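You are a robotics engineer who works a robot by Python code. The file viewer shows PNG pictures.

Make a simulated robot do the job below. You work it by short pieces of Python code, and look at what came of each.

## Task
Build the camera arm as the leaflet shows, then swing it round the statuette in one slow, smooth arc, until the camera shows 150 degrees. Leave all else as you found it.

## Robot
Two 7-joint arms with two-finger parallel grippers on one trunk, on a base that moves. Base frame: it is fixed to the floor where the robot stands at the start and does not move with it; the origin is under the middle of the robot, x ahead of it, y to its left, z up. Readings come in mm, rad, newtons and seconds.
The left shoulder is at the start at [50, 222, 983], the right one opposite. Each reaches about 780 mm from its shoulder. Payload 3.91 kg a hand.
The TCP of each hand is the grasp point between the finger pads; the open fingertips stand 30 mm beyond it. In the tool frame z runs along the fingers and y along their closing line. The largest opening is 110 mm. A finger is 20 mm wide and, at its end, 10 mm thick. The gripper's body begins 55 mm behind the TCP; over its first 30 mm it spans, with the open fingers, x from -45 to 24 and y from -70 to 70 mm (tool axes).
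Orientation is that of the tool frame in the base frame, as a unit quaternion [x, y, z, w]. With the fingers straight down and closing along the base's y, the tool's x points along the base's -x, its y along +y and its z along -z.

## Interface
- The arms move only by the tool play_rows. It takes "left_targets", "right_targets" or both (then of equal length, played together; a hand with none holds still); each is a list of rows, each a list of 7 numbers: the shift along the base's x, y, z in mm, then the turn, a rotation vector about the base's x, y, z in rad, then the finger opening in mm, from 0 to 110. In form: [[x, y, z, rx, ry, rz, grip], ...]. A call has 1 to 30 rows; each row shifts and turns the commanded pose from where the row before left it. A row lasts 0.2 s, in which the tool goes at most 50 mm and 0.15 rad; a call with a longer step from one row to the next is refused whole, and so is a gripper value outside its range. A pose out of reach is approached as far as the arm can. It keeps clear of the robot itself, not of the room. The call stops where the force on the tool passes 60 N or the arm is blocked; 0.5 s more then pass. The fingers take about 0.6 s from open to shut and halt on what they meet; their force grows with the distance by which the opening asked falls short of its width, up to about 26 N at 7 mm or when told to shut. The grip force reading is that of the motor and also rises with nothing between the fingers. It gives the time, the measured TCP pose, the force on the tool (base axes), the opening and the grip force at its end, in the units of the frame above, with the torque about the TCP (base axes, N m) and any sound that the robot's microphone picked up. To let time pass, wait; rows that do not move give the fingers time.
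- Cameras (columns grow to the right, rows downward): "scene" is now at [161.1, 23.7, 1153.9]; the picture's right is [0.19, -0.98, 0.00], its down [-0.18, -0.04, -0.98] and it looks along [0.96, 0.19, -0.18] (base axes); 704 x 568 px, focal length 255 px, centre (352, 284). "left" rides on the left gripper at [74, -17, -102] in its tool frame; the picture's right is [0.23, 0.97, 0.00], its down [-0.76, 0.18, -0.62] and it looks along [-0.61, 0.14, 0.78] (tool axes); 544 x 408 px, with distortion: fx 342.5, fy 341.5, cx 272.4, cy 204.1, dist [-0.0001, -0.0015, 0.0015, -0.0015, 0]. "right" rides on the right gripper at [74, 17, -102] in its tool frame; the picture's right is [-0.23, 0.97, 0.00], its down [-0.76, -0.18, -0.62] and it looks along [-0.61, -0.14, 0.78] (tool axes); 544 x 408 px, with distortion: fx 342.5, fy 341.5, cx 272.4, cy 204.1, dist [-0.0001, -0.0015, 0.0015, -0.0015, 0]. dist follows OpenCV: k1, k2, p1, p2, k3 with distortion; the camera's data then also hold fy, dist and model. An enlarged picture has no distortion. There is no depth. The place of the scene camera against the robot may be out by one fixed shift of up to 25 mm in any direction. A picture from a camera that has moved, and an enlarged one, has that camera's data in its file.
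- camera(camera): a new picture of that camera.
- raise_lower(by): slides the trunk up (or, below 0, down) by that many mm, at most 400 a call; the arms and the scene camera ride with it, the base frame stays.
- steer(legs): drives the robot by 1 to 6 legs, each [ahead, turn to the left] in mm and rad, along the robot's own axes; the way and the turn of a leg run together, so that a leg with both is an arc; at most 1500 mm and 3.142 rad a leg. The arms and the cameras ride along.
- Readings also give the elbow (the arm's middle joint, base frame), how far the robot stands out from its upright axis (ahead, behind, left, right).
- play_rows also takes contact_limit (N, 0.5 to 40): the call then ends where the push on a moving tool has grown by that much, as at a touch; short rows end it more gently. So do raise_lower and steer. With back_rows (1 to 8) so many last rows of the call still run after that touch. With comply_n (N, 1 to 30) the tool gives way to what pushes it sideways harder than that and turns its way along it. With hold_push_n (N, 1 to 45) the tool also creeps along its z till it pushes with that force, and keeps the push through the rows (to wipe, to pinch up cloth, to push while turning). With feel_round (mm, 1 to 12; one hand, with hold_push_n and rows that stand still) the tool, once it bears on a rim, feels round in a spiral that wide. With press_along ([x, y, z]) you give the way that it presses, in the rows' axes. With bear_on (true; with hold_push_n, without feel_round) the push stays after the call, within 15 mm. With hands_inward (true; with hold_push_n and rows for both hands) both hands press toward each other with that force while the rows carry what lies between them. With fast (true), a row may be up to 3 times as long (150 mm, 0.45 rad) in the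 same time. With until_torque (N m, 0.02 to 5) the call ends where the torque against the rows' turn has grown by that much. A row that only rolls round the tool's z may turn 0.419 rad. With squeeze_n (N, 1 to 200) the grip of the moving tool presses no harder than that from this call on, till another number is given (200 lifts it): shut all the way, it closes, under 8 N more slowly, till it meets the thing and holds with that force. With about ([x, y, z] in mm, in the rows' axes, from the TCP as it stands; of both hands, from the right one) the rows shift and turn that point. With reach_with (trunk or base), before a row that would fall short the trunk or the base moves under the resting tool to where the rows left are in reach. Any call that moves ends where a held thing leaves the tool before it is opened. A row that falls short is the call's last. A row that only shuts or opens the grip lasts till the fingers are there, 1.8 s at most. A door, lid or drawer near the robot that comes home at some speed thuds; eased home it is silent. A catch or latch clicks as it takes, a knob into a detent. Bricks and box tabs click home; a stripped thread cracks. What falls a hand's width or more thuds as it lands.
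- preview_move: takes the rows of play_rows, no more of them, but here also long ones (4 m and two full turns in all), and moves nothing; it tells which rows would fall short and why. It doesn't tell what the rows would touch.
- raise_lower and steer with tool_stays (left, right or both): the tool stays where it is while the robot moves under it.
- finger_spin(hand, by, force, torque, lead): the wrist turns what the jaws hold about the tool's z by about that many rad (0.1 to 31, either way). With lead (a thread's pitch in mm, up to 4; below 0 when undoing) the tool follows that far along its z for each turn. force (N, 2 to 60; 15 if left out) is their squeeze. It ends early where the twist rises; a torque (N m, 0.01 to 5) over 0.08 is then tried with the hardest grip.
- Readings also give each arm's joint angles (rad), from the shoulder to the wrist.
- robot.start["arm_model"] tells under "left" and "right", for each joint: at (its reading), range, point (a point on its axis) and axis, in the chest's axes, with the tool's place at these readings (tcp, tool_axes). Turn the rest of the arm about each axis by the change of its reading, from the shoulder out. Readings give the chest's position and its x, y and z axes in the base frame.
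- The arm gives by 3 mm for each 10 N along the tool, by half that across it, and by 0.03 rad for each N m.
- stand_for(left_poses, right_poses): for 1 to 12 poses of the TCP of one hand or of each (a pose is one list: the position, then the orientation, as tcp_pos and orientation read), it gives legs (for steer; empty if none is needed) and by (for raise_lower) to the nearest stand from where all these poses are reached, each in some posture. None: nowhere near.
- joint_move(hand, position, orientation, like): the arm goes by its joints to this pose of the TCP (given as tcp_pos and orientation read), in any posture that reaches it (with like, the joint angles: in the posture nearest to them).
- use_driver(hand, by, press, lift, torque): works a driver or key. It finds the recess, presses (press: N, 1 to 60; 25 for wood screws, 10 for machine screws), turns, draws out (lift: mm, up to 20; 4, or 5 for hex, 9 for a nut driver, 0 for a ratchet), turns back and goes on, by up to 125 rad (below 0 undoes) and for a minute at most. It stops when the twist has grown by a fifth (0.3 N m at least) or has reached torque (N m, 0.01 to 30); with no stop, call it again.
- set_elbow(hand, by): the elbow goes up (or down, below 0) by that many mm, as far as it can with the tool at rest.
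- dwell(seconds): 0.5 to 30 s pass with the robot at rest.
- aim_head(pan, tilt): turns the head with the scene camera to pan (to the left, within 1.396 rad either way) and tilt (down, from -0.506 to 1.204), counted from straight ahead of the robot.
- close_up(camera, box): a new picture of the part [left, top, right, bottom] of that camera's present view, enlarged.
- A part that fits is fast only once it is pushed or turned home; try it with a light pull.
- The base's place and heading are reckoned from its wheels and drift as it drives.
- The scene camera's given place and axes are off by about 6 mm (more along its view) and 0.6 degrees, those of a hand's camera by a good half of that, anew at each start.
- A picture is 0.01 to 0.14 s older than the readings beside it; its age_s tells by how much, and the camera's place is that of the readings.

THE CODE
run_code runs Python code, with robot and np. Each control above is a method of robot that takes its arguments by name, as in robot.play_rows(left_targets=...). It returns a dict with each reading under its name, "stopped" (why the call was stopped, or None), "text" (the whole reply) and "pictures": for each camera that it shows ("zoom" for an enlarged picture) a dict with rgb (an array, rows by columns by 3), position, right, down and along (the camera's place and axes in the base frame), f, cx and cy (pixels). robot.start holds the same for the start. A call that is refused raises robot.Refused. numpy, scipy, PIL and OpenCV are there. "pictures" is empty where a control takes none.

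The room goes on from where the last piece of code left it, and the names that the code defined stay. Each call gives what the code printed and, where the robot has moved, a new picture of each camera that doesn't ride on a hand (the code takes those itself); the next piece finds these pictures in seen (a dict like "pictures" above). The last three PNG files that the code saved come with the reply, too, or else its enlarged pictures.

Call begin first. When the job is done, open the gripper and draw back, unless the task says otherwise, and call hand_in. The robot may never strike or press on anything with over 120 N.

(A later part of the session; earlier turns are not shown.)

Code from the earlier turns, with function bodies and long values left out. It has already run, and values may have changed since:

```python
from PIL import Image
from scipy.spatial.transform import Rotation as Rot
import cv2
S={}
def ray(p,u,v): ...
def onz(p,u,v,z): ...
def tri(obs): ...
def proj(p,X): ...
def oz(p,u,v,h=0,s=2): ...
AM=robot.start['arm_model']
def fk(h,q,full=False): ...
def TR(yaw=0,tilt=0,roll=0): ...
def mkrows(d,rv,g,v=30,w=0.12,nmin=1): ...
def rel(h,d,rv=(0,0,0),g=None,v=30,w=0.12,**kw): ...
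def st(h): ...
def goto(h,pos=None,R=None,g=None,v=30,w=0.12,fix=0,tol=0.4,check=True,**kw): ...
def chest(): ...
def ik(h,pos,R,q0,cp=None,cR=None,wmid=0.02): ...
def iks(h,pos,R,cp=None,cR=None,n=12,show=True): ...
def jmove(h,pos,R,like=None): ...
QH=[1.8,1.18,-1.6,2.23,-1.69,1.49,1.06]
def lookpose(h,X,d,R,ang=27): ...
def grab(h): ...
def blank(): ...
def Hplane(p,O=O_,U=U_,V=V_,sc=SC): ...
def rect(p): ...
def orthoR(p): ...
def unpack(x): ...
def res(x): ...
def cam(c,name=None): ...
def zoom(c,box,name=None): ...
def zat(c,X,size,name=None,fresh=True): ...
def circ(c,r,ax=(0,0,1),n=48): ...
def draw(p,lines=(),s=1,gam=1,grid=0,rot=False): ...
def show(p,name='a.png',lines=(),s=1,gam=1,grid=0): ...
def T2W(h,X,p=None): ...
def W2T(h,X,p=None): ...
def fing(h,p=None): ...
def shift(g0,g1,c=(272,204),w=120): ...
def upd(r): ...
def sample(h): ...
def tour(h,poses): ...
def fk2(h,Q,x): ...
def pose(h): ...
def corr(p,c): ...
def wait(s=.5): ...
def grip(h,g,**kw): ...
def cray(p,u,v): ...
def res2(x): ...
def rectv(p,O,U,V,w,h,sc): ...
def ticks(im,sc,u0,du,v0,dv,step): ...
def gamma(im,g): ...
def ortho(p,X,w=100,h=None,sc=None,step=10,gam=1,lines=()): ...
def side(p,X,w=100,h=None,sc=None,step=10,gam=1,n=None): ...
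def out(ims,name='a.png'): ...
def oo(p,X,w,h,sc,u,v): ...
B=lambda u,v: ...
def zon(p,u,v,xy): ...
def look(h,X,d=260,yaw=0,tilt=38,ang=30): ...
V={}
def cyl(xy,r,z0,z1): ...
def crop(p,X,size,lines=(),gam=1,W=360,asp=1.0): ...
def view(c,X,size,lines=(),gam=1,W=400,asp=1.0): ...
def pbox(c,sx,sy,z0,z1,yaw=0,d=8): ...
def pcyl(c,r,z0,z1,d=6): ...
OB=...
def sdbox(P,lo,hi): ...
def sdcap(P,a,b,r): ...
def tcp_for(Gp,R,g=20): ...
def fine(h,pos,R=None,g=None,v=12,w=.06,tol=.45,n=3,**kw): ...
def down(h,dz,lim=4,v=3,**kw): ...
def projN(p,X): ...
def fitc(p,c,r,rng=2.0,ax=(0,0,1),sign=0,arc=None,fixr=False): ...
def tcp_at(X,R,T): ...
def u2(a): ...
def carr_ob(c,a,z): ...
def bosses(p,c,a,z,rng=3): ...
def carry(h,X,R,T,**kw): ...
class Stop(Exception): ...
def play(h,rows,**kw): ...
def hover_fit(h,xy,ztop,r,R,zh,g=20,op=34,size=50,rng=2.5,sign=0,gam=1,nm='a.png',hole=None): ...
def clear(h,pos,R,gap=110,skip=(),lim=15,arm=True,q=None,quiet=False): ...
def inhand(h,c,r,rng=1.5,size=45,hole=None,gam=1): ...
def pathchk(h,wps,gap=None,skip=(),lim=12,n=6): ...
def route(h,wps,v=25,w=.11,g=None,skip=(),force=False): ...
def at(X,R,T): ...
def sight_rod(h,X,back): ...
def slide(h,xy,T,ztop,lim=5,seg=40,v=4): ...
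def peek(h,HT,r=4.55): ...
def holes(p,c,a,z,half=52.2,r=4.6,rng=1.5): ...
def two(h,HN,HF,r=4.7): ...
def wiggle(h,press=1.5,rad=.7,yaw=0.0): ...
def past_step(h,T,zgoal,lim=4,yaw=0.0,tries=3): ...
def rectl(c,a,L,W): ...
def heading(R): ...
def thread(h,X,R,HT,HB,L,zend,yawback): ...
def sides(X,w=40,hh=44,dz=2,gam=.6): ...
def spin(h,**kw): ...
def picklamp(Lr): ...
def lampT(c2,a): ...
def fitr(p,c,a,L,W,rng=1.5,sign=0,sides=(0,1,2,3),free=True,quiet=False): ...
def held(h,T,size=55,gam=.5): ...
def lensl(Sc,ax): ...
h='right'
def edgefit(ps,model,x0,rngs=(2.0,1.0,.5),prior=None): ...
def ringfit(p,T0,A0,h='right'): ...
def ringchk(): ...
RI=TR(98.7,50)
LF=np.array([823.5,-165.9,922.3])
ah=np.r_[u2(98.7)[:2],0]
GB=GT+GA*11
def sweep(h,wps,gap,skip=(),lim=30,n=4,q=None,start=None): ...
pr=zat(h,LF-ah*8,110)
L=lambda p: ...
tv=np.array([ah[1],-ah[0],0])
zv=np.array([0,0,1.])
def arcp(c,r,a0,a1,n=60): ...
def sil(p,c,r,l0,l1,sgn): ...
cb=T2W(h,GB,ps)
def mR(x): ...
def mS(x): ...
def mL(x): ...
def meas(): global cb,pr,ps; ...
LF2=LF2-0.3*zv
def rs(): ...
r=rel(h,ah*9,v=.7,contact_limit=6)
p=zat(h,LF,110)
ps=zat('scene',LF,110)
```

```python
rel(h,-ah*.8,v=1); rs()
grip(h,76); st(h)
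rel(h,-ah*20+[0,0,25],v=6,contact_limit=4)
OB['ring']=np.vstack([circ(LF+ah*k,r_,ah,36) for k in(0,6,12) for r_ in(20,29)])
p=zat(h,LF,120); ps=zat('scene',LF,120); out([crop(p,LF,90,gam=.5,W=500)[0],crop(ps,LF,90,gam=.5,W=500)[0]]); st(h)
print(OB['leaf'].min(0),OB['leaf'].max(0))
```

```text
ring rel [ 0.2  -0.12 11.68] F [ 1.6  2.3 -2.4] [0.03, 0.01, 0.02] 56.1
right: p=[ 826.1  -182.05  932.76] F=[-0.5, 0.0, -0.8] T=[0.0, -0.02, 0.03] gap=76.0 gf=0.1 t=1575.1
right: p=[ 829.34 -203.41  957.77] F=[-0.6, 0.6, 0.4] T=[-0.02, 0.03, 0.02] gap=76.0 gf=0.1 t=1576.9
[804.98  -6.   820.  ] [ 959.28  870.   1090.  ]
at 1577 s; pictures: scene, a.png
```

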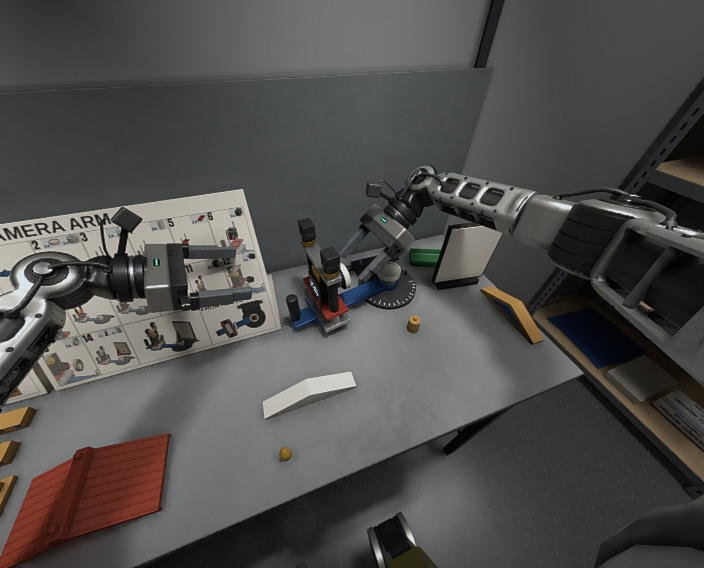

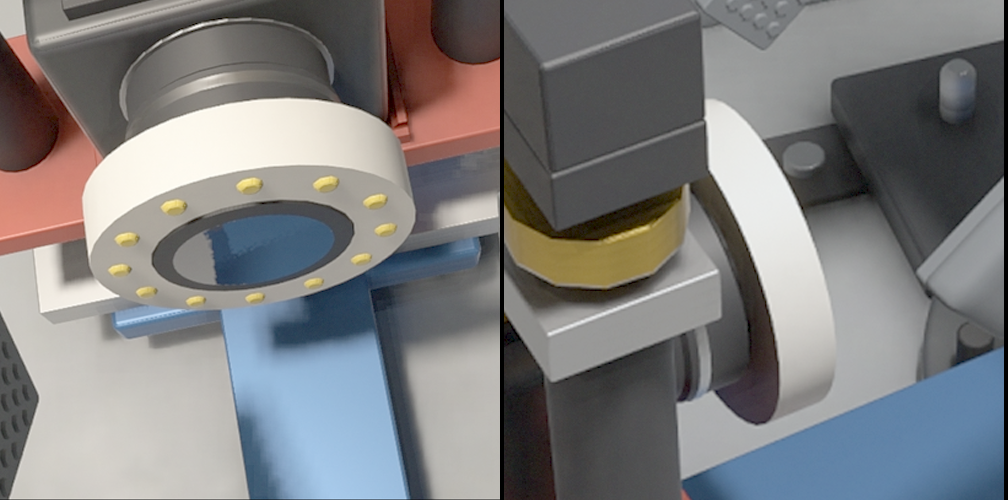

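```python
wps=[(np.array([815,-235,1010]),TR(90,44)),(np.array([730,-300,1080]),TR(40,25))]
sweep(h,wps,76,n=3)
route(h,wps,v=25)
ps=cam('scene'); 
def leafpt(p,u,v):
    o,d=ray(p,u,v); n=np.array([268,0,-152.]); n/=np.linalg.norm(n); t=((np.array([806,0,820])-o)@n)/(d@n); return o+t*d
for uv in [(108,352),(175,335),(245,315)]: print(leafpt(ps,*uv))
z=zoom('scene',[70,285,285,395]); Image.fromarray(z['rgb']).save('a.png')
```

```text
[ 825. -214.  975.] [] [ 1.2   0.8  -1.33  1.13 -0.94  1.33 -1.53] e0.00 [ 562. -423. 1145.]
[ 820. -224.  993.] [] [ 1.25  0.87 -1.36  1.23 -0.95  1.29 -1.44] e0.00 [ 551. -438. 1159.]
[ 815. -235. 1010.] [] [ 1.28  0.93 -1.36  1.31 -0.98  1.27 -1.35] e0.00 [ 539. -450. 1169.]
[ 787. -257. 1033.] [] [ 1.26  1.13 -1.28  1.62 -1.18  1.17 -0.9 ] e0.00 [ 493. -483. 1181.]
[ 758. -278. 1057.] [] [ 1.29  1.28 -1.24  1.86 -1.37  1.17 -0.45] e0.00 [ 456. -502. 1197.]
[ 730. -300. 1080.] [] [ 1.39  1.37 -1.26  2.03 -1.52  1.27 -0.04] e0.00 [ 431. -511. 1212.]
[833.41 310.9  868.33]
[832.31 195.27 866.39]
[833.45  57.67 868.39]
at 1580 s; pictures: scene, a.png
```

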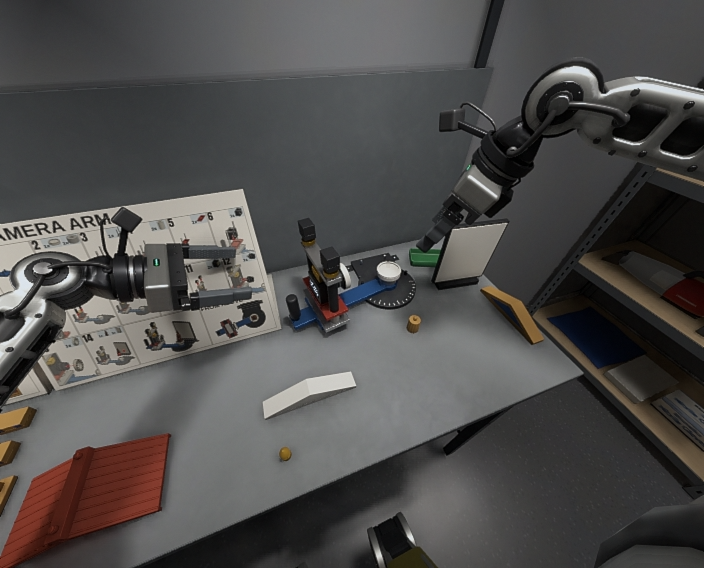

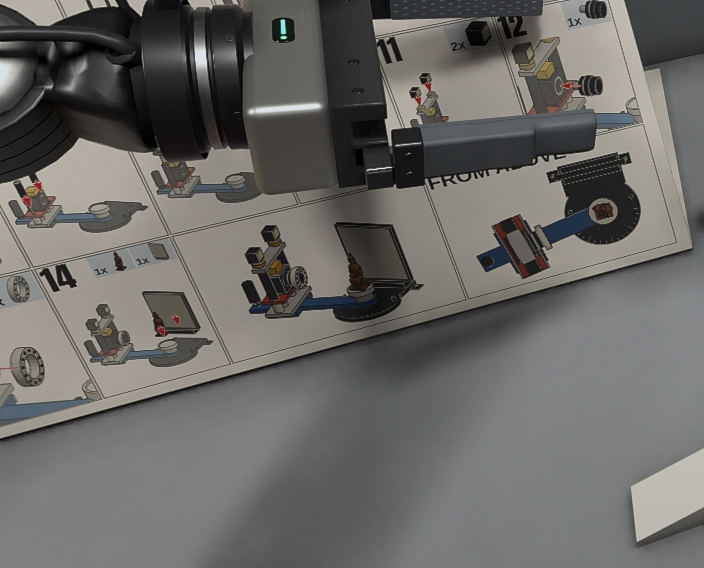

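```python
h='left'
Rl=TR(-10,62); Pl=lookpose(h,[833,200,870],250,Rl,20); print(Pl)
wps=[(np.array([760,130,1040]),TR(-55,62)),(Pl,Rl)]
sweep(h,wps,110,n=3)
route(h,wps,v=25)
ims=[]
for X in ([835,300,872],[833,190,868],[833,62,868]):
    p=zat(h,X,150); n=np.array([268,0,-152.]); n/=np.linalg.norm(n)
    ims.append(gamma(rectv(p,np.array(X,float),[0,-1,0],[-152/308,0,-268/308],130,110,4.2),.8))
out(ims[:2],'a.png'); out(ims[2:],'b.png')
```

```text
[727.4  236.56 940.77]
[ 795.   78. 1023.] [] [ 0.64  0.69 -0.68  1.74 -1.46  0.89 -0.8 ] e0.00 [ 506.  402. 1038.]
[ 777.  104. 1031.] [] [ 0.58  0.84 -0.67  1.93 -1.63  0.78 -0.53] e0.00 [ 481.  434. 1054.]
[ 760.  130. 1040.] [] [ 0.53  0.97 -0.65  2.1  -1.84  0.72 -0.22] e0.00 [ 457.  461. 1074.]
[ 749.  166. 1007.] [] [ 0.22  0.98 -0.48  2.21 -2.28  0.67  0.15] e0.00 [ 408.  465. 1056.]
[738. 201. 974.] [] [-0.14  0.62 -0.12  2.26 -2.58  0.85  0.08] e0.00 [339. 393. 976.]
[727. 237. 941.] [] [-0.28  0.11  0.12  2.26 -2.77  0.93 -0.22] e0.00 [291. 257. 930.]
  goto err left [-3.61 -0.96  2.27] [0.33 0.24 0.01]
  goto err left [-0.39  3.3   1.24] [ 0.18 -0.46  0.09]
at 1584 s; pictures: scene, a.png, b.png
```

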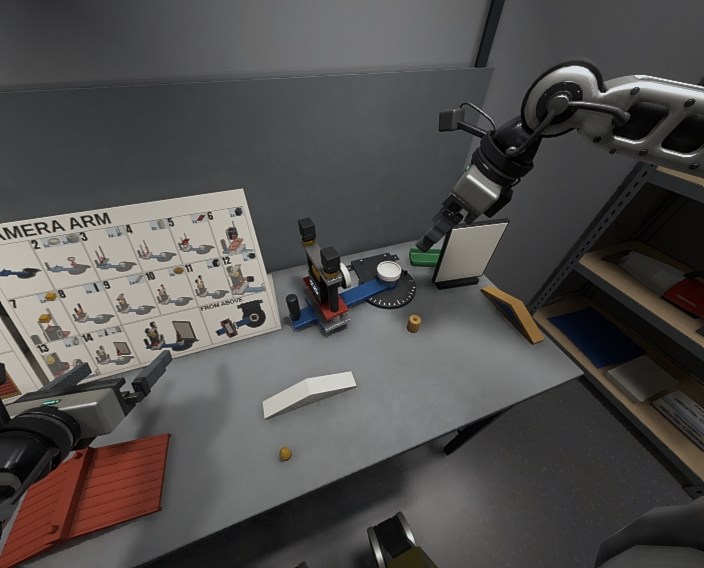

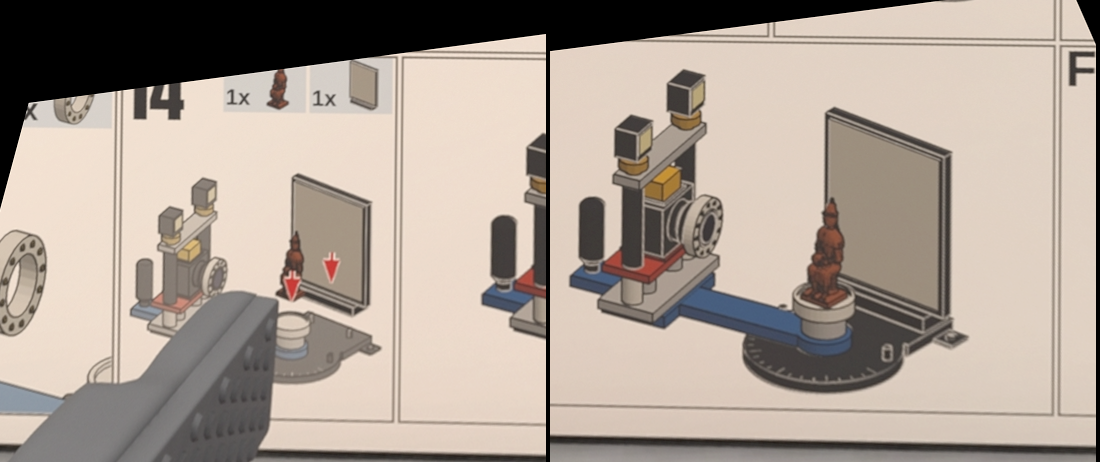

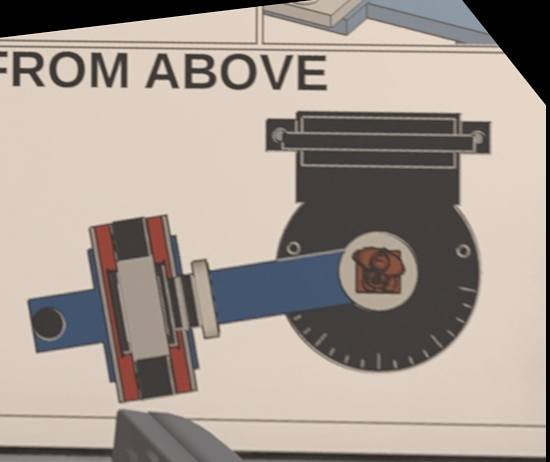

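```python
print(S['left_joint angles'],S['left_elbow'],S['chest position'])
wps=[(np.array([720,300,1040]),TR(0,40)),(np.array([690,450,1080]),TR(20,25))]
sweep(h,wps,110,n=3)
route(h,wps,v=25)
print(S['left_joint angles'],S['left_elbow'],S['chest position'], QH)
upd(robot.aim_head(pan=0.9,tilt=0.55))
ps=cam('scene'); SP=np.array([716,738,870.])
z=zat('scene',SP,260); out([draw(z,gam=.7)],'a.png')
```

```text
[-0.284, 0.335, -0.007, 2.264, -2.861, 0.869, 0.072] [293.3, 321.6, 944.9] [303.5, 0.7, 1218.7]
[725. 256. 973.] [] [-0.17  0.53 -0.02  2.35 -2.81  1.15  0.3 ] e0.00 [329. 373. 962.]
[ 723.  278. 1007.] [] [ 0.01  0.96 -0.14  2.39 -2.62  1.28  0.7 ] e0.00 [ 375.  465. 1046.]
[ 720.  300. 1040.] [] [ 0.32  1.27 -0.35  2.37 -2.32  1.31  0.89] e0.00 [ 401.  505. 1134.]
[ 710.  350. 1053.] [] [ 0.26  1.52 -0.27  2.31 -2.1   1.2   0.95] e0.00 [ 377.  520. 1204.]
[ 700.  400. 1067.] [] [ 0.2   1.83 -0.3   2.21 -1.84  1.    0.96] e0.00 [ 358.  512. 1292.]
[ 690.  450. 1080.] [] [ 0.31  1.89 -0.4   2.08 -1.66  1.05  0.84] e0.00 [ 344.  508. 1307.]
  goto err left [ 0.85 -2.95 -0.89] [-0.1  -0.06 -0.04]
[0.044, 1.145, 0.367, 2.084, -2.072, 1.775, 0.62] [374.7, 495.5, 1106.7] [303.5, 0.5, 1219.1] [1.8, 1.18, -1.6, 2.23, -1.69, 1.49, 1.06]
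at 1589 s; pictures: scene, a.png
```

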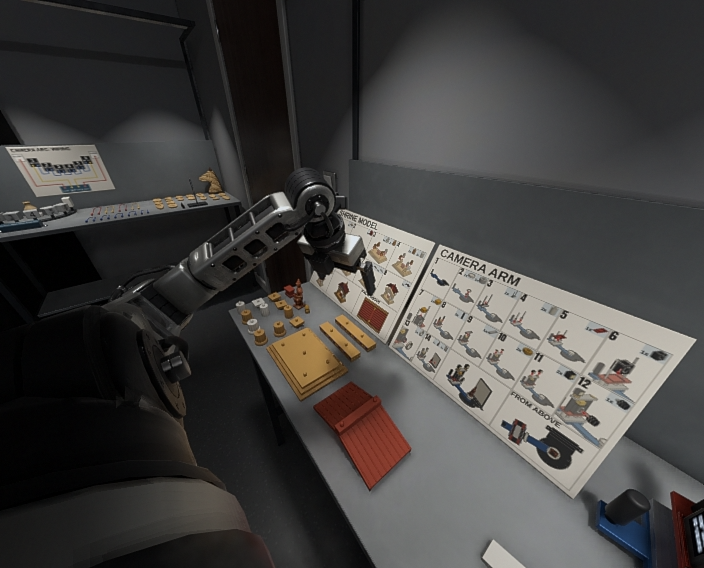

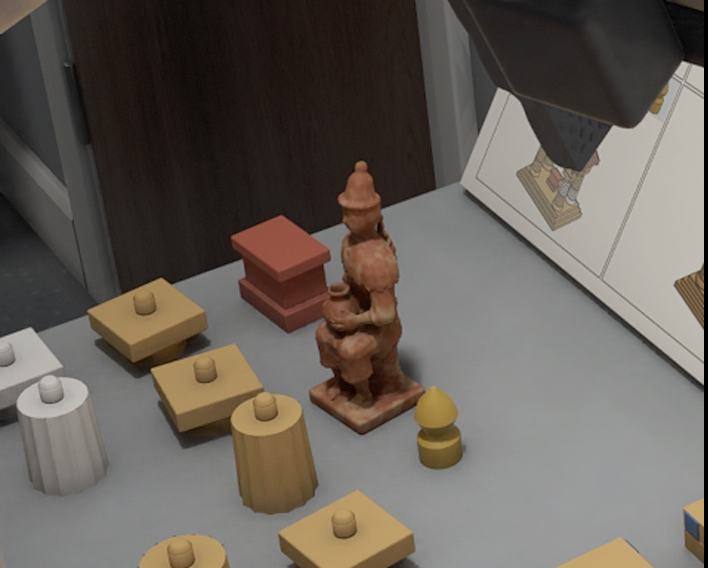

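```python
sh=np.array(AM['left']['point'][0]); print(AM['left']['point'][:2], AM['left']['range'])
for yaw in [0,10,20,45,90]:
    for tilt in [35,45,55,65]:
        R=TR(yaw,tilt); P=tcp_for(np.array([720,738,880.]),R,10)
        q,e,el,mg=ik(h,P,R,S['left_joint angles'],wmid=.005)
        print(yaw,tilt,P.round(),q.round(2),'e%.2f'%e,el.round(),'mg%.2f'%mg)
```

```text
[[50.0, 157.8, 0.0], [50.0, 222.2, 0.0]] [[-1.15192, 2.96706], [-0.40143, 2.56563], [-2.56563, 2.56563], [0.03491, 2.51327], [-2.86234, 2.86234], [-2.00713, 2.00713], [-3.00197, 3.00197]]
0 35 [714. 738. 888.] [ 0.84  1.01  0.3   0.14 -2.2   1.09 -1.3 ] e1.11 [ 479.  479. 1131.] mg0.10
0 45 [713. 738. 887.] [ 0.72  1.04  0.06  0.14 -1.64  1.03 -1.45] e0.80 [ 466.  480. 1120.] mg0.10
0 55 [712. 738. 886.] [ 0.61  1.06 -0.27  0.14 -0.96  1.   -1.63] e0.92 [ 455.  480. 1107.] mg0.10
0 65 [711. 738. 884.] [-1.14  1.71 -0.    1.   -2.04 -0.72  0.82] e6.84 [ 400.  517. 1218.] mg0.01
10 35 [714. 737. 888.] [ 0.64  0.99  0.25  0.36 -2.1   1.04 -1.  ] e0.00 [ 463.  475. 1104.] mg0.32
10 45 [713. 737. 887.] [ 0.34  1.09 -0.03  0.53 -1.42  0.83 -1.05] e0.00 [ 419.  486. 1095.] mg0.49
10 55 [712. 737. 886.] [ 0.21  1.12 -0.15  0.56 -0.89  0.68 -1.33] e0.00 [ 400.  489. 1093.] mg0.52
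10 65 [711. 736. 884.] [ 0.48  1.22 -1.19  0.48 -2.65 -0.69  1.17] e0.00 [ 415.  496. 1116.] mg0.21
20 35 [715. 736. 888.] [ 0.4   1.01  0.17  0.63 -2.02  0.95 -0.61] e0.00 [ 432.  477. 1084.] mg0.59
20 45 [713. 736. 887.] [ 0.14  1.11  0.02  0.76 -1.56  0.66 -0.64] e0.00 [ 391.  489. 1091.] mg0.73
20 55 [712. 735. 886.] [-0.    1.17 -0.13  0.81 -0.97  0.39 -0.98] e0.00 [ 373.  496. 1102.] mg0.78
20 65 [711. 735. 884.] [ 0.07  1.25 -0.57  0.79 -2.72 -0.34  1.09] e0.00 [ 377.  502. 1118.] mg0.14
45 35 [716. 734. 888.] [ 0.28  1.06 -0.02  0.87 -2.27  0.87  0.25] e0.00 [ 413.  482. 1085.] mg0.59
45 45 [715. 733. 887.] [ 0.07  1.05  0.08  1.01 -2.39  0.68  0.42] e0.00 [ 383.  481. 1073.] mg0.47
45 55 [714. 732. 886.] [-0.06  1.03  0.1   1.08 -2.64  0.48  0.7 ] e0.00 [ 364.  479. 1067.] mg0.22
45 65 [714. 732. 884.] [ 0.07  0.63  0.6   1.09 -2.77  0.42  0.1 ] e0.00 [387. 408. 988.] mg0.09
90 35 [720. 732. 888.] [ 0.92  1.05 -1.05  0.61 -2.32  1.05  1.32] e0.00 [ 489.  472. 1128.] mg0.55
90 45 [720. 731. 887.] [ 0.88  1.08 -1.16  0.75 -2.49  1.04  1.58] e0.00 [ 479.  477. 1126.] mg0.37
90 55 [720. 730. 886.] [ 0.77  1.04 -1.05  0.8  -2.77  1.09  1.74] e0.00 [ 475.  471. 1108.] mg0.09
90 65 [720. 729. 884.] [ 1.1   1.01 -1.86  0.77 -2.6   1.06  2.11] e0.00 [ 505.  465. 1134.] mg0.26
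at 1589 s; pictures: none, as the robot has not moved
```

```python
route('right',[(np.array([690,-330,1100]),TR(10,20))],v=25)
r=upd(robot.raise_lower(by=-100,tool_stays='both')); print(r['stopped'],S['chest position'],S['left_elbow'],S['right_elbow'])
SC=np.array([719,738,872.])
R=TR(75,50); P=lookpose(h,SC,215,R,24); print(P)
wps=[(np.array([700,570,1020]),TR(50,40)),(P,R)]
sweep(h,wps,110,n=3)
route(h,wps,v=25)
V['st1']=zat(h,SC,150); out([crop(V['st1'],SC,125,gam=.7,W=560)[0]])
R=TR(12,55); P=lookpose(h,SC,215,R,24); print(P)
wps=[(P,R)]
sweep(h,wps,110,n=4)
```

```text
None [302.9, 0.3, 1120.1] [388.5, 520.1, 1098.4] [435.8, -507.7, 1140.6]
[690.38 680.68 941.12]
[ 692.  489. 1059.] [] [-0.06  1.44  0.53  1.99 -1.92  1.71  0.78] e0.00 [ 368.  519. 1090.]
[ 696.  529. 1039.] [] [-0.37  1.42  0.74  1.96 -2.08  1.61  0.88] e0.00 [ 355.  519. 1084.]
[ 700.  570. 1020.] [] [-0.4   1.39  0.69  1.9  -2.25  1.54  1.  ] e0.00 [ 350.  517. 1075.]
[697. 607. 994.] [] [-0.43  1.38  0.62  1.83 -2.39  1.47  1.12] e0.00 [ 348.  517. 1071.]
[694. 644. 967.] [] [-0.44  1.41  0.5   1.72 -2.48  1.39  1.27] e0.00 [ 352.  518. 1077.]
[690. 681. 941.] [] [-0.33  1.52  0.2   1.58 -2.5   1.28  1.51] e0.00 [ 368.  520. 1104.]
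[649.28 736.28 935.39]
[681. 694. 939.] [] [-0.5   1.22  0.63  1.63 -2.6   1.12  1.02] e0.00 [ 322.  505. 1031.]
[670. 708. 937.] [] [-0.54  1.08  0.82  1.58 -2.39  0.93  0.51] e0.00 [ 299.  491. 1004.]
[660. 722. 936.] [] [-0.55  1.04  0.92  1.43 -1.98  0.84 -0.09] e0.00 [292. 487. 997.]
[649. 736. 935.] [] [-0.49  1.08  0.95  1.18 -1.56  0.95 -0.7 ] e0.00 [ 305.  492. 1004.]
at 1596 s; pictures: scene, a.png
```

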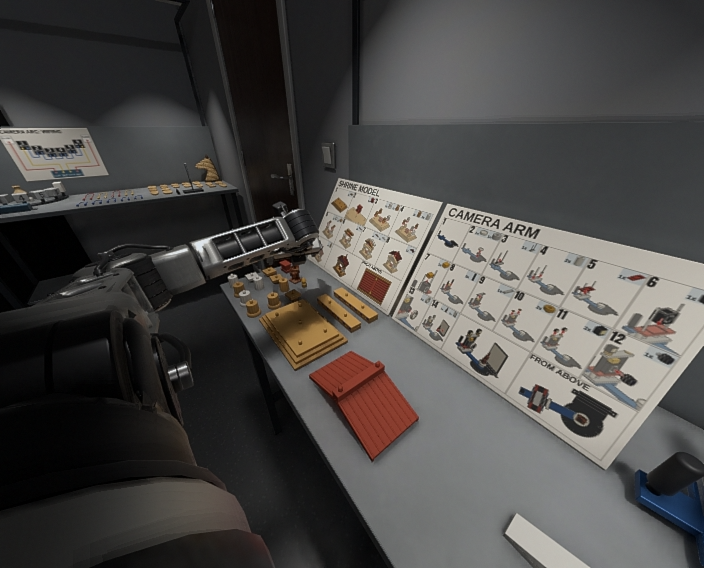

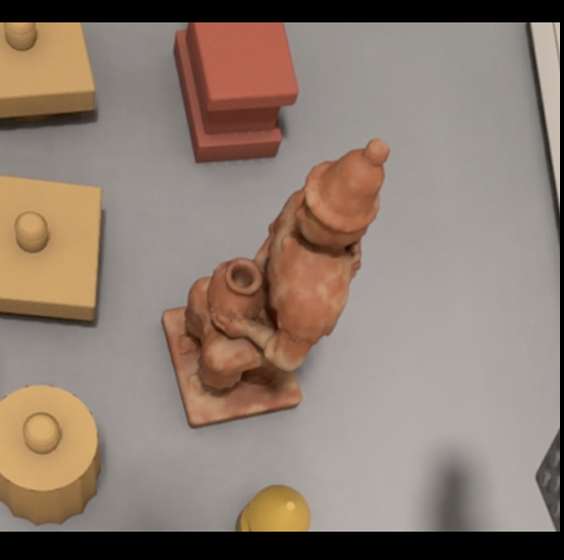

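```python
route(h,wps,v=15,w=.09)
V['st2']=zat(h,SC,150)
def sideview(p,X,n,w=70,hh=120,sc=4.5): return side(p,X,w,hh,sc,step=10,gam=.7,n=n)
out([crop(V['st2'],SC,125,gam=.7,W=540)[0],sideview(V['st2'],[724,738,872],[1,0,0]),sideview(V['st1'],[719,738,872],[0,1,0])],'a.png')
out([ortho(V['st1'],[716,738,824],70,70,7,gam=.7),ortho(V['st2'],[716,738,824],70,70,7,gam=.7)],'b.png')
print(S['left_joint angles'],S['left_elbow'])
```

```text
[-0.503, 1.08, 0.96, 1.199, -1.567, 0.953, -0.689] [299.0, 494.1, 1004.8]
at 1599 s; pictures: scene, a.png, b.png
```

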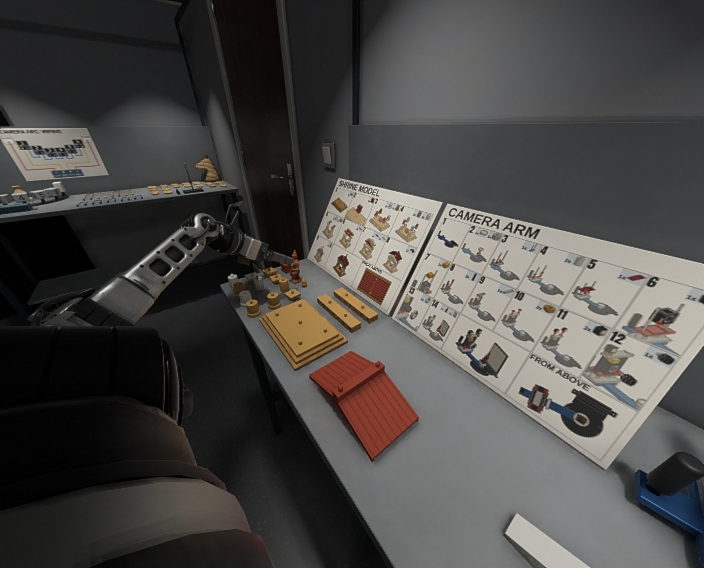

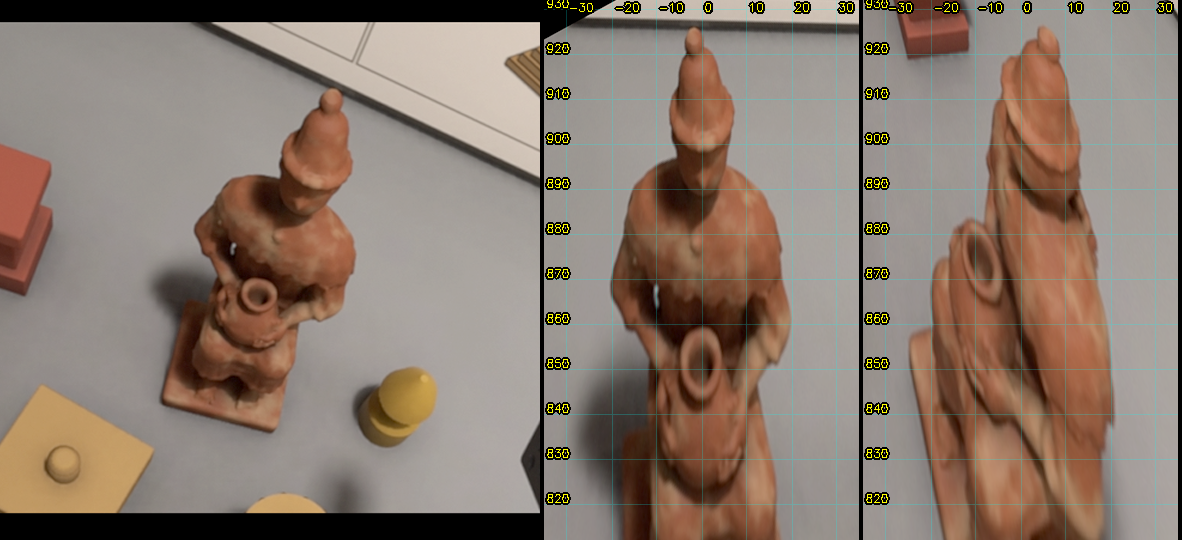

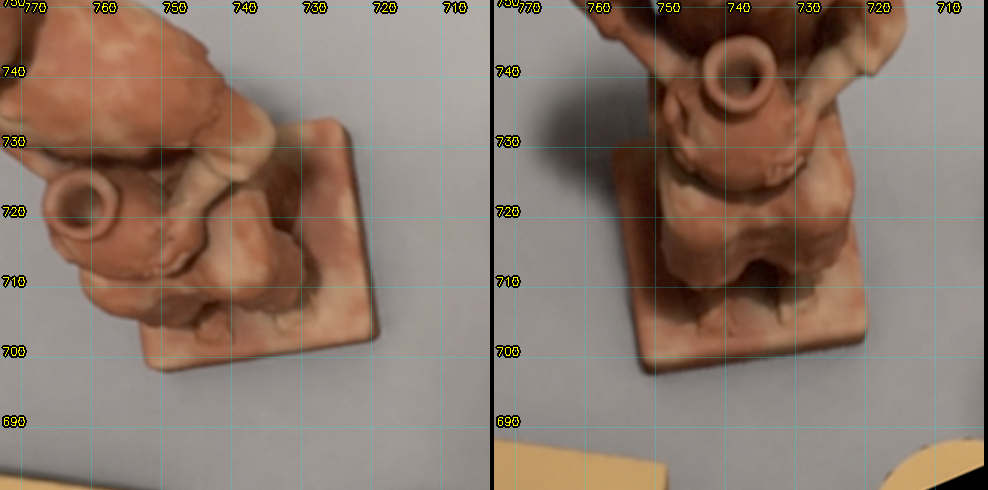

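```python
from scipy import ndimage as ndi
V['st0']=z; V['st3']=zat('scene',SC,200)
def smask(p):
    a=cv2.GaussianBlur(p['rgb'].astype(np.float32),(0,0),1); m=(a[...,0]-a[...,2])/(a[...,0]+a[...,2]+10)>.16
    return ndi.binary_fill_holes(ndi.binary_closing(m,iterations=2))
def carve(ps,c,dil=(1,1,3,3)):
    g=np.stack(np.meshgrid(np.arange(-28,28.1,1)+c[0],np.arange(-28,28.1,1)+c[1],np.arange(820.5,930,1),indexing='ij'),-1); X=g.reshape(-1,3); ok=np.ones(len(X),bool)
    for p,d in zip(ps,dil):
        m=ndi.binary_dilation(smask(p),iterations=d); uv=projN(p,X).round().astype(int); H,W=m.shape
        ins=(uv[:,0]>=0)&(uv[:,0]<W)&(uv[:,1]>=0)&(uv[:,1]<H); o=np.ones(len(X),bool); o[ins]=m[uv[ins,1],uv[ins,0]]; ok&=o
    return g,ok.reshape(g.shape[:3])
g,vox=carve([V['st1'],V['st2'],V['st0'],V['st3']],[718,738])
for zz in range(825,928,6):
    k=int(zz-820); P_=g[:,:,k][vox[:,:,k]]
    if len(P_): print(zz,'x',P_[:,0].min(),P_[:,0].max(),'y',P_[:,1].min(),P_[:,1].max(),'x at ymin/ymax',P_[P_[:,1]<=P_[:,1].min()+1][:,0].mean().round(1),P_[P_[:,1]>=P_[:,1].max()-1][:,0].mean().round(1))
print('com',g[vox].mean(0),vox.sum())
f=lambda a:cv2.resize((np.repeat(a[...,None],3,2)*255/a.max()).astype(np.uint8),None,fx=5,fy=5,interpolation=0)
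out([f(vox.sum(0)[::-1,::-1].T),f(vox.sum(1)[:,::-1].T),f(vox[:,:,35:75].sum(2)[::-1,::-1]),crop(V['st3'],SC,130,gam=.7,W=480)[0]])
```

```text
825 x 698.0 735.0 y 720.0 757.0 x at ymin/ymax 708.1 726.4
831 x 697.0 735.0 y 720.0 757.0 x at ymin/ymax 705.1 723.1
837 x 697.0 741.0 y 721.0 759.0 x at ymin/ymax 703.8 740.7
843 x 697.0 741.0 y 722.0 761.0 x at ymin/ymax 705.8 740.2
849 x 695.0 740.0 y 722.0 760.0 x at ymin/ymax 700.7 737.2
855 x 694.0 740.0 y 722.0 759.0 x at ymin/ymax 709.7 734.1
861 x 694.0 742.0 y 719.0 759.0 x at ymin/ymax 721.8 729.7
867 x 693.0 741.0 y 719.0 758.0 x at ymin/ymax 720.2 726.3
873 x 692.0 740.0 y 720.0 757.0 x at ymin/ymax 717.7 725.9
879 x 691.0 736.0 y 720.0 755.0 x at ymin/ymax 716.8 726.6
885 x 692.0 734.0 y 721.0 754.0 x at ymin/ymax 713.8 725.3
891 x 704.0 733.0 y 722.0 753.0 x at ymin/ymax 710.8 723.0
897 x 703.0 735.0 y 722.0 753.0 x at ymin/ymax 708.5 714.0
903 x 705.0 733.0 y 723.0 754.0 x at ymin/ymax 709.0 708.1
909 x 697.0 731.0 y 724.0 754.0 x at ymin/ymax 705.8 699.9
915 x 694.0 730.0 y 728.0 753.0 x at ymin/ymax 706.5 697.6
921 x 692.0 746.0 y 732.0 766.0 x at ymin/ymax 713.5 738.5
927 x 691.0 746.0 y 733.0 766.0 x at ymin/ymax 697.6 735.2
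com [716.37 738.67 862.59] 81208
at 1599 s; pictures: a.png
```

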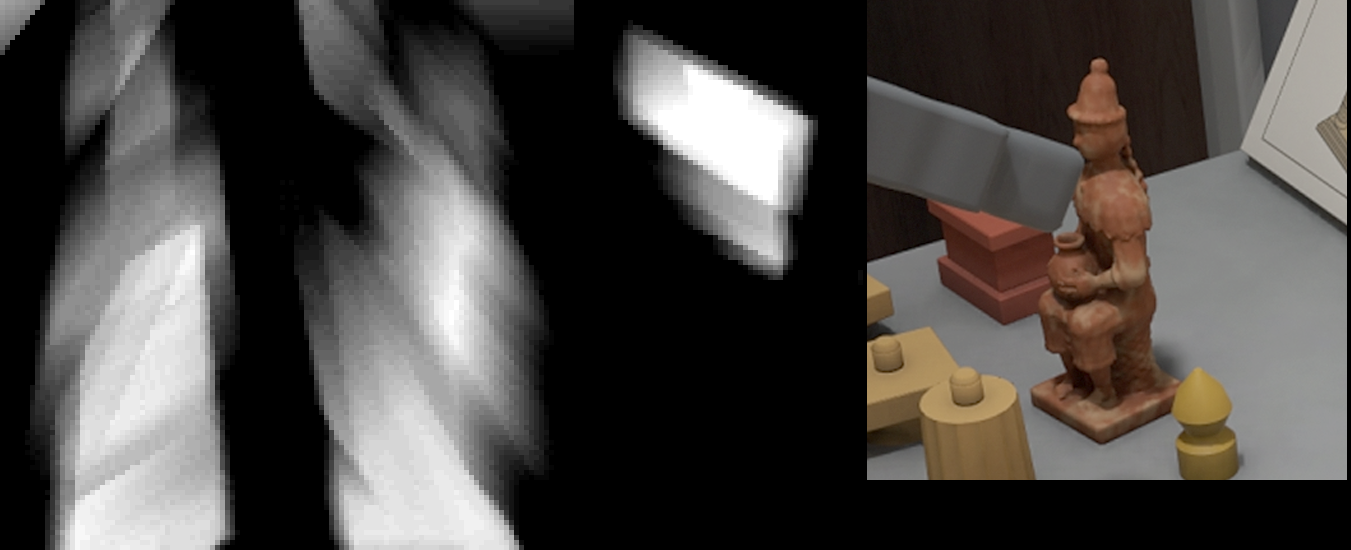

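```python
SG=np.array([724.5,738.7,872.]); RS=TR(3,46); PS=tcp_for(SG,RS,10); zt=RS.apply([0,0,1])
grip(h,66)
wps=[(PS-zt*55,RS),(PS,RS)]
sweep(h,wps,66,n=3,skip=('statue',),lim=20)
goto(h,*wps[0],v=10,w=.06)
fine(h,PS-zt*28,RS,v=5,contact_limit=3)
p=zat(h,SG,130); ps=zat('scene',SG,160)
out([crop(p,SG,110,[[SG]],gam=.7,W=520)[0],crop(ps,SG,130,[[SG]],gam=.7,W=520)[0]]); st(h)
```

```text
[659. 735. 930.] [] [-0.33  1.1   0.87  1.11 -1.62  1.06 -0.75] e0.00 [ 326.  495. 1001.]
[668. 736. 924.] [] [-0.27  1.18  0.74  1.01 -1.55  1.07 -0.81] e0.00 [ 340.  502. 1017.]
[678. 736. 917.] [] [-0.22  1.28  0.54  0.89 -1.39  1.06 -0.89] e0.00 [ 353.  510. 1042.]
[691. 737. 904.] [(12, 'leftparts', 'f-'), (19, 'altar', 'f-')] [-0.14  1.36  0.25  0.83 -1.17  0.95 -0.95] e0.00 [ 364.  514. 1059.]
[704. 738. 892.] [(9, 'altar', 'f-'), (10, 'finial2', 'f+'), (10, 'leftparts', 'F-')] [ 0.14  1.36 -0.07  0.74 -1.11  0.93 -1.  ] e0.00 [ 381.  513. 1058.]
[717. 738. 879.] [(6, 'altar', 'F-'), (9, 'finial2', 'f+'), (9, 'leftparts', 'F-')] [ 0.39  1.31 -0.28  0.64 -1.14  0.93 -1.04] e0.00 [ 402.  508. 1050.]
left: p=[697.65 737.64 898.25] F=[0.1, -0.4, -0.7] T=[0.04, -0.01, 0.0] gap=65.7 gf=0.0 t=1604.2
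at 1604 s; pictures: scene, a.png
```

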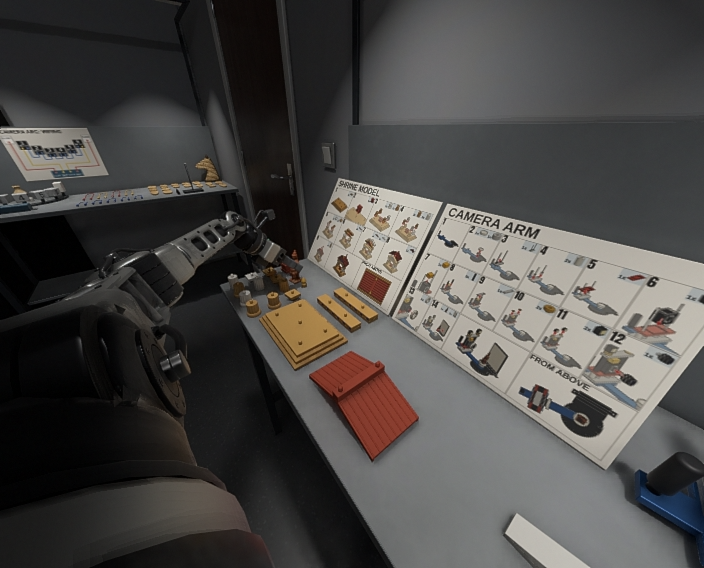

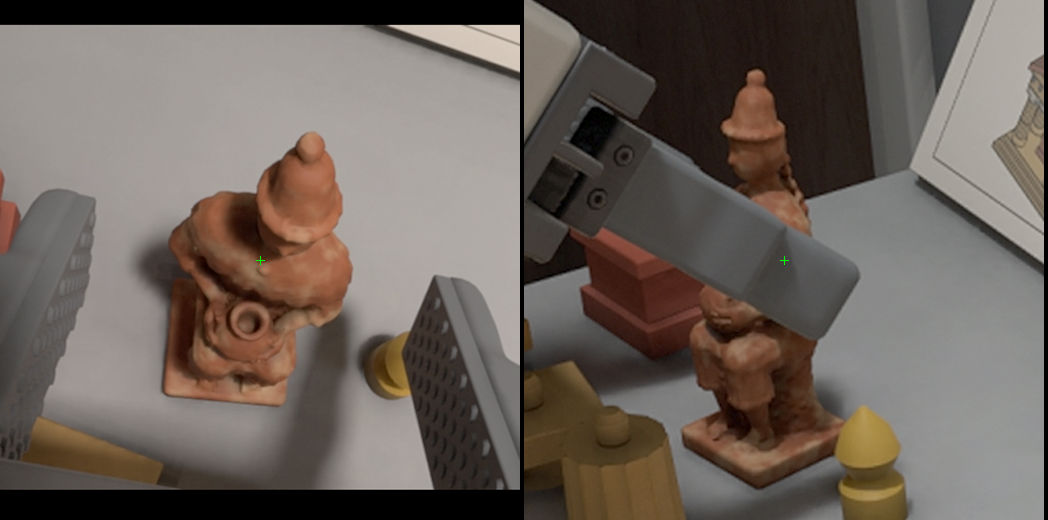

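```python
grip(h,60)
print(fine(h,PS,RS,v=4,contact_limit=3)); st(h)
p0=zat(h,SG,130)
grip(h,0,squeeze_n=6); wait(.6); st(h)
p=zat(h,SG,130); ps=zat('scene',SG,160)
out([crop(p0,SG,100,[[SG]],gam=.7,W=420)[0],crop(p,SG,100,[[SG]],gam=.7,W=420)[0],crop(ps,SG,130,[[SG]],gam=.7,W=420)[0]])
```

```text
(array([-0.39,  0.12, -0.15]), array([-0.13, -0.1 ,  0.01]))
left: p=[717.71 738.21 879.1 ] F=[1.3, -0.3, -0.3] T=[0.02, 0.03, 0.01] gap=59.6 gf=0.0 t=1607.5
left: p=[717.71 738.26 879.27] F=[-0.3, -0.3, -0.4] T=[0.01, 0.02, 0.0] gap=38.3 gf=6.2 t=1609.9
at 1610 s; pictures: scene, a.png
```

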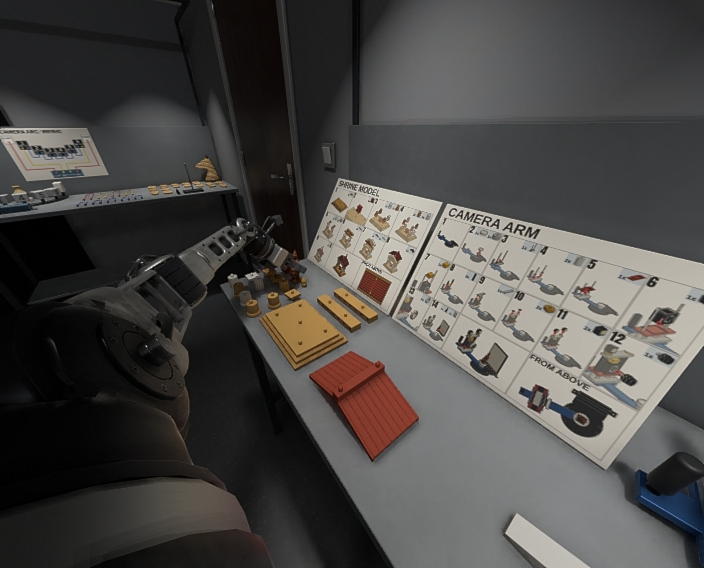

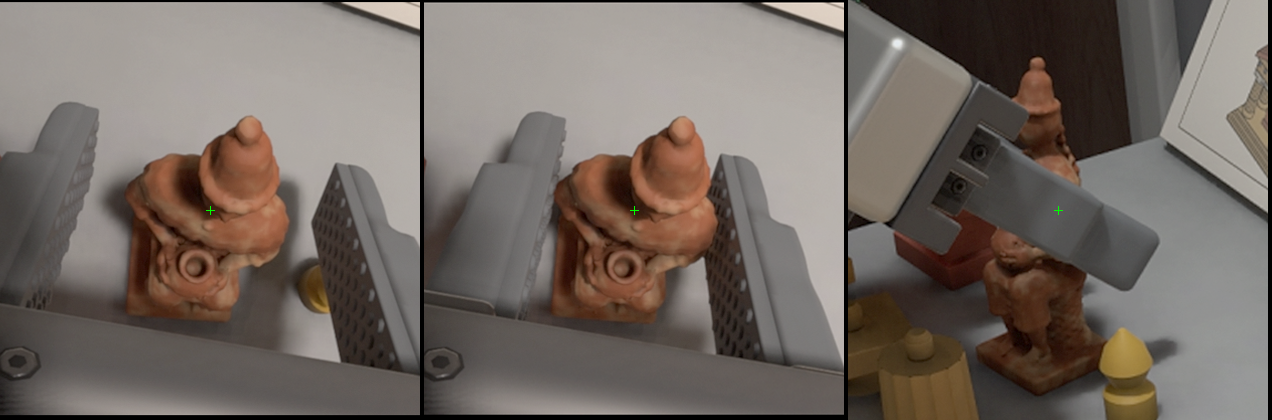

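```python
grip(h,0,squeeze_n=200); wait(.6); st(h)
TG=W2T(h,SG); TB=W2T(h,[716.5,738.5,820]); RSrel=pose(h)[1].inv()*Rot.from_euler('z',8,degrees=True)
def hv(T,size=100,W=400):
    p=zat(h,T2W(h,T),130); return crop(p,T2W(h,T,p),size,[T2W(h,[T],p)],gam=.7,W=W)[0]
i0=hv(TG)
rel(h,[0,0,5],v=1); upd(robot.dwell(seconds=2)); st(h); i1=hv(TG)
ps=zat('scene',SG,160)
out([i0,i1,crop(ps,SG,130,[[SG]],gam=.7,W=400)[0]])
```

```text
left: p=[717.71 738.26 879.27] F=[0.6, 0.7, -0.4] T=[-0.03, 0.01, 0.02] gap=37.5 gf=25.0 t=1611.2
left: p=[717.48 736.85 882.99] F=[0.2, -0.1, -0.1] T=[0.03, 0.01, -0.02] gap=37.5 gf=24.7 t=1614.6
at 1615 s; pictures: scene, a.png
```

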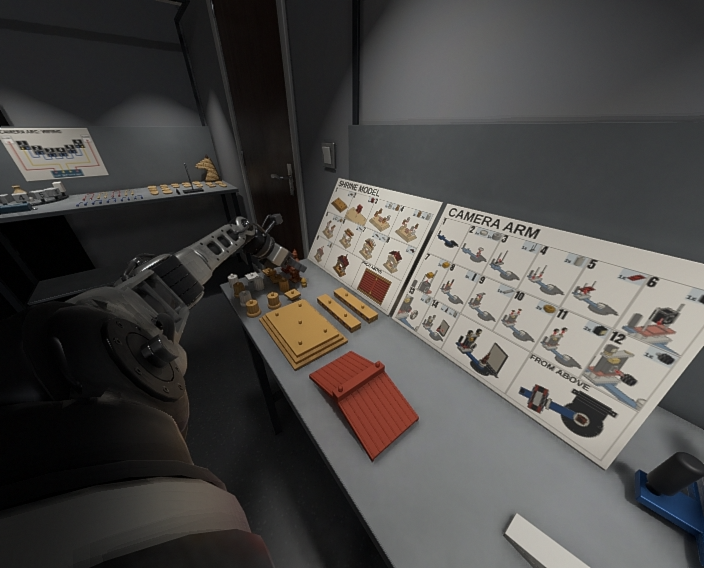

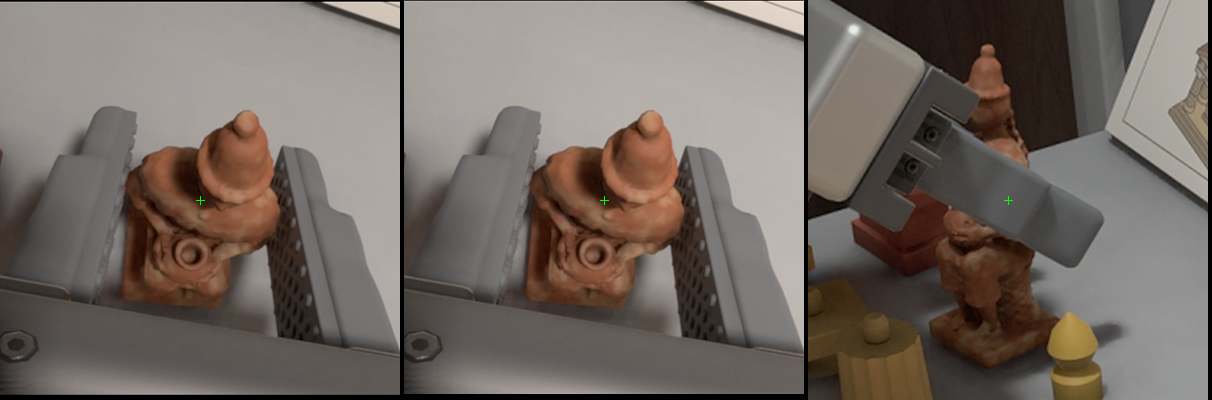

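```python
for n in ['finial2','beams','roof','shrinebase','leftparts','pedW','finial','handle']: print(n,OB[n].min(0).round(),OB[n].max(0).round())
OB.pop('statue',None)
def stp(B,R): return (tcp_at(B,R,TB),R)
wps=[stp([735,738,860],RS),stp([748,660,860],RS),stp([750,400,860],RS),stp([750,250,850],TR(-5,46)),stp([750,130,835],TR(-5,46))]
sweep(h,wps,40,n=2,lim=25)
for yaw in [-5,0,5]:
    R=TR(yaw,46); clear('right',tcp_at([750,130,820],R,TB),R,gap=66,lim=40)
```

```text
finial2 [708. 683. 820.] [725. 700. 854.]
beams [702. 435. 820.] [788. 605. 848.]
roof [552. 208. 820.] [688. 402. 895.]
shrinebase [540. 432. 820.] [690. 628. 855.]
leftparts [525. 660. 820.] [695. 860. 868.]
pedW [ 626. -116.  820.] [658.  56. 855.]
finial [548.  19. 820.] [565.  37. 855.]
handle [793. -56. 846.] [817. -32. 921.]
[727. 737. 901.] [] [ 0.44  1.27 -0.13  0.66 -1.35  1.01 -0.97] e0.00 [ 409.  506. 1047.]
[736. 738. 919.] [] [ 0.59  1.29 -0.28  0.63 -1.35  1.03 -0.95] e0.00 [ 417.  507. 1058.]
[743. 699. 919.] [] [ 0.12  1.42 -0.11  0.96 -1.19  0.84 -0.75] e0.00 [ 378.  516. 1075.]
[749. 660. 919.] [] [-0.21  1.35  0.29  1.19 -1.43  0.83 -0.53] e0.00 [ 360.  514. 1058.]
[750. 530. 919.] [] [-0.39  1.17  0.51  1.76 -1.96  0.92  0.05] e0.00 [ 329.  500. 1014.]
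[751. 400. 919.] [] [-0.28  1.31  0.18  2.13 -2.31  0.94  0.69] e0.00 [ 352.  511. 1045.]
[751. 325. 914.] [] [ 0.22  1.31 -0.39  2.24 -2.46  1.03  0.88] e0.00 [ 390.  507. 1041.]
[751. 249. 909.] [] [ 0.55  1.14 -0.74  2.3  -2.58  1.2   0.96] e0.00 [ 437.  486. 1010.]
[751. 189. 902.] [] [ 0.85  0.99 -1.12  2.3  -2.69  1.33  1.16] e0.00 [ 492.  461. 1009.]
[751. 129. 894.] [] [ 1.11  0.8  -1.45  2.25 -2.73  1.42  1.38] e0.00 [ 552.  423. 1024.]
clear right [751. 129. 879.] [(31, 'table', 'f-')]  q=[ 1.53 -0.24 -1.9   1.47 -2.36  1.52  1.96] ikerr=0.00
clear right [751. 130. 879.] [(31, 'table', 'f-')]  q=[ 1.52 -0.2  -1.88  1.52 -2.4   1.48  1.9 ] ikerr=0.00
clear right [751. 130. 879.] [(31, 'table', 'f+')]  q=[ 1.53 -0.16 -1.9   1.57 -2.42  1.41  1.86] ikerr=0.00
at 1615 s; pictures: none, as the robot has not moved
```

```python
RS2=TR(12,46)
wps=[stp([722,738,842],RS),stp([745,735,858],RS),stp([750,660,860],RS),stp([750,415,858],RS),stp([750,330,838],TR(6,46)),stp([745,105,832],RS2)]
sweep(h,wps[-2:],40,n=3,lim=25,start=wps[-3]); 
q=iks('right',tcp_at([745,105,820],RS2,TB),RS2,n=8)
print(robot.preview_move(left_targets=[[*(wps[-1][0]-pose(h)[0]).tolist(),*(RS2*pose(h)[1].inv()).as_rotvec().tolist(),0]])['text'][:300])
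ims=[]
goto(h,*wps[0],v=3); ims.append(hv(TG,W=300))
goto(h,*wps[1],v=5); goto(h,*wps[2],v=8); ims.append(hv(TG,W=300)); st(h)
goto(h,*wps[3],v=12); ims.append(hv(TG,W=300)); st(h)
out(ims)
```

```text
[751. 386. 911.] [] [ 0.26  1.56 -0.54  2.15 -2.42  0.79  1.02] e0.00 [ 373.  520. 1110.]
[751. 358. 904.] [(24, 'roof', 'motor')] [ 0.22  1.41 -0.46  2.2  -2.5   0.96  1.03] e0.00 [ 383.  514. 1068.]
[751. 330. 897.] [(8, 'roof', 'motor')] [ 0.37  1.31 -0.61  2.23 -2.59  1.08  1.08] e0.00 [ 400.  507. 1043.]
[750. 255. 895.] [(21, 'roof', 'body')] [ 0.73  1.1  -1.01  2.29 -2.73  1.37  1.27] e0.00 [ 461.  480. 1015.]
[748. 180. 893.] [] [ 1.14  0.86 -1.48  2.27 -2.74  1.56  1.57] e0.00 [ 543.  436. 1035.]
[746. 105. 891.] [] [ 1.48  0.53 -1.84  2.15 -2.58  1.63  1.93] e0.00 [ 617.  357. 1090.]
   right [ 1.32  0.02 -1.71  1.73  0.5  -1.48 -1.53] elbow [ 642. -209. 1044.] margin 0.42
   right [ 0.72 -0.06 -1.16  1.73 -0.03 -1.62 -2.14] elbow [ 555. -185.  903.] margin 0.34
   right [ 1.46 -0.01 -1.83  1.73 -2.54  1.4   1.74] elbow [ 649. -201. 1082.] margin 0.32
   right [ 0.38 -0.28 -0.86  1.73  2.76  1.54  0.6 ] elbow [ 469. -125.  863.] margin 0.10
every row is in reach
left: p=[752.21 658.74 918.64] F=[0.5, -0.7, -0.2] T=[0.0, 0.01, 0.01] gap=24.2 gf=25.4 t=1620.3
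left: p=[752.46 413.79 916.11] F=[0.2, 0.5, -1.0] T=[0.03, 0.02, 0.02] gap=24.2 gf=24.8 t=1625.0
at 1625 s; pictures: scene, a.png
```

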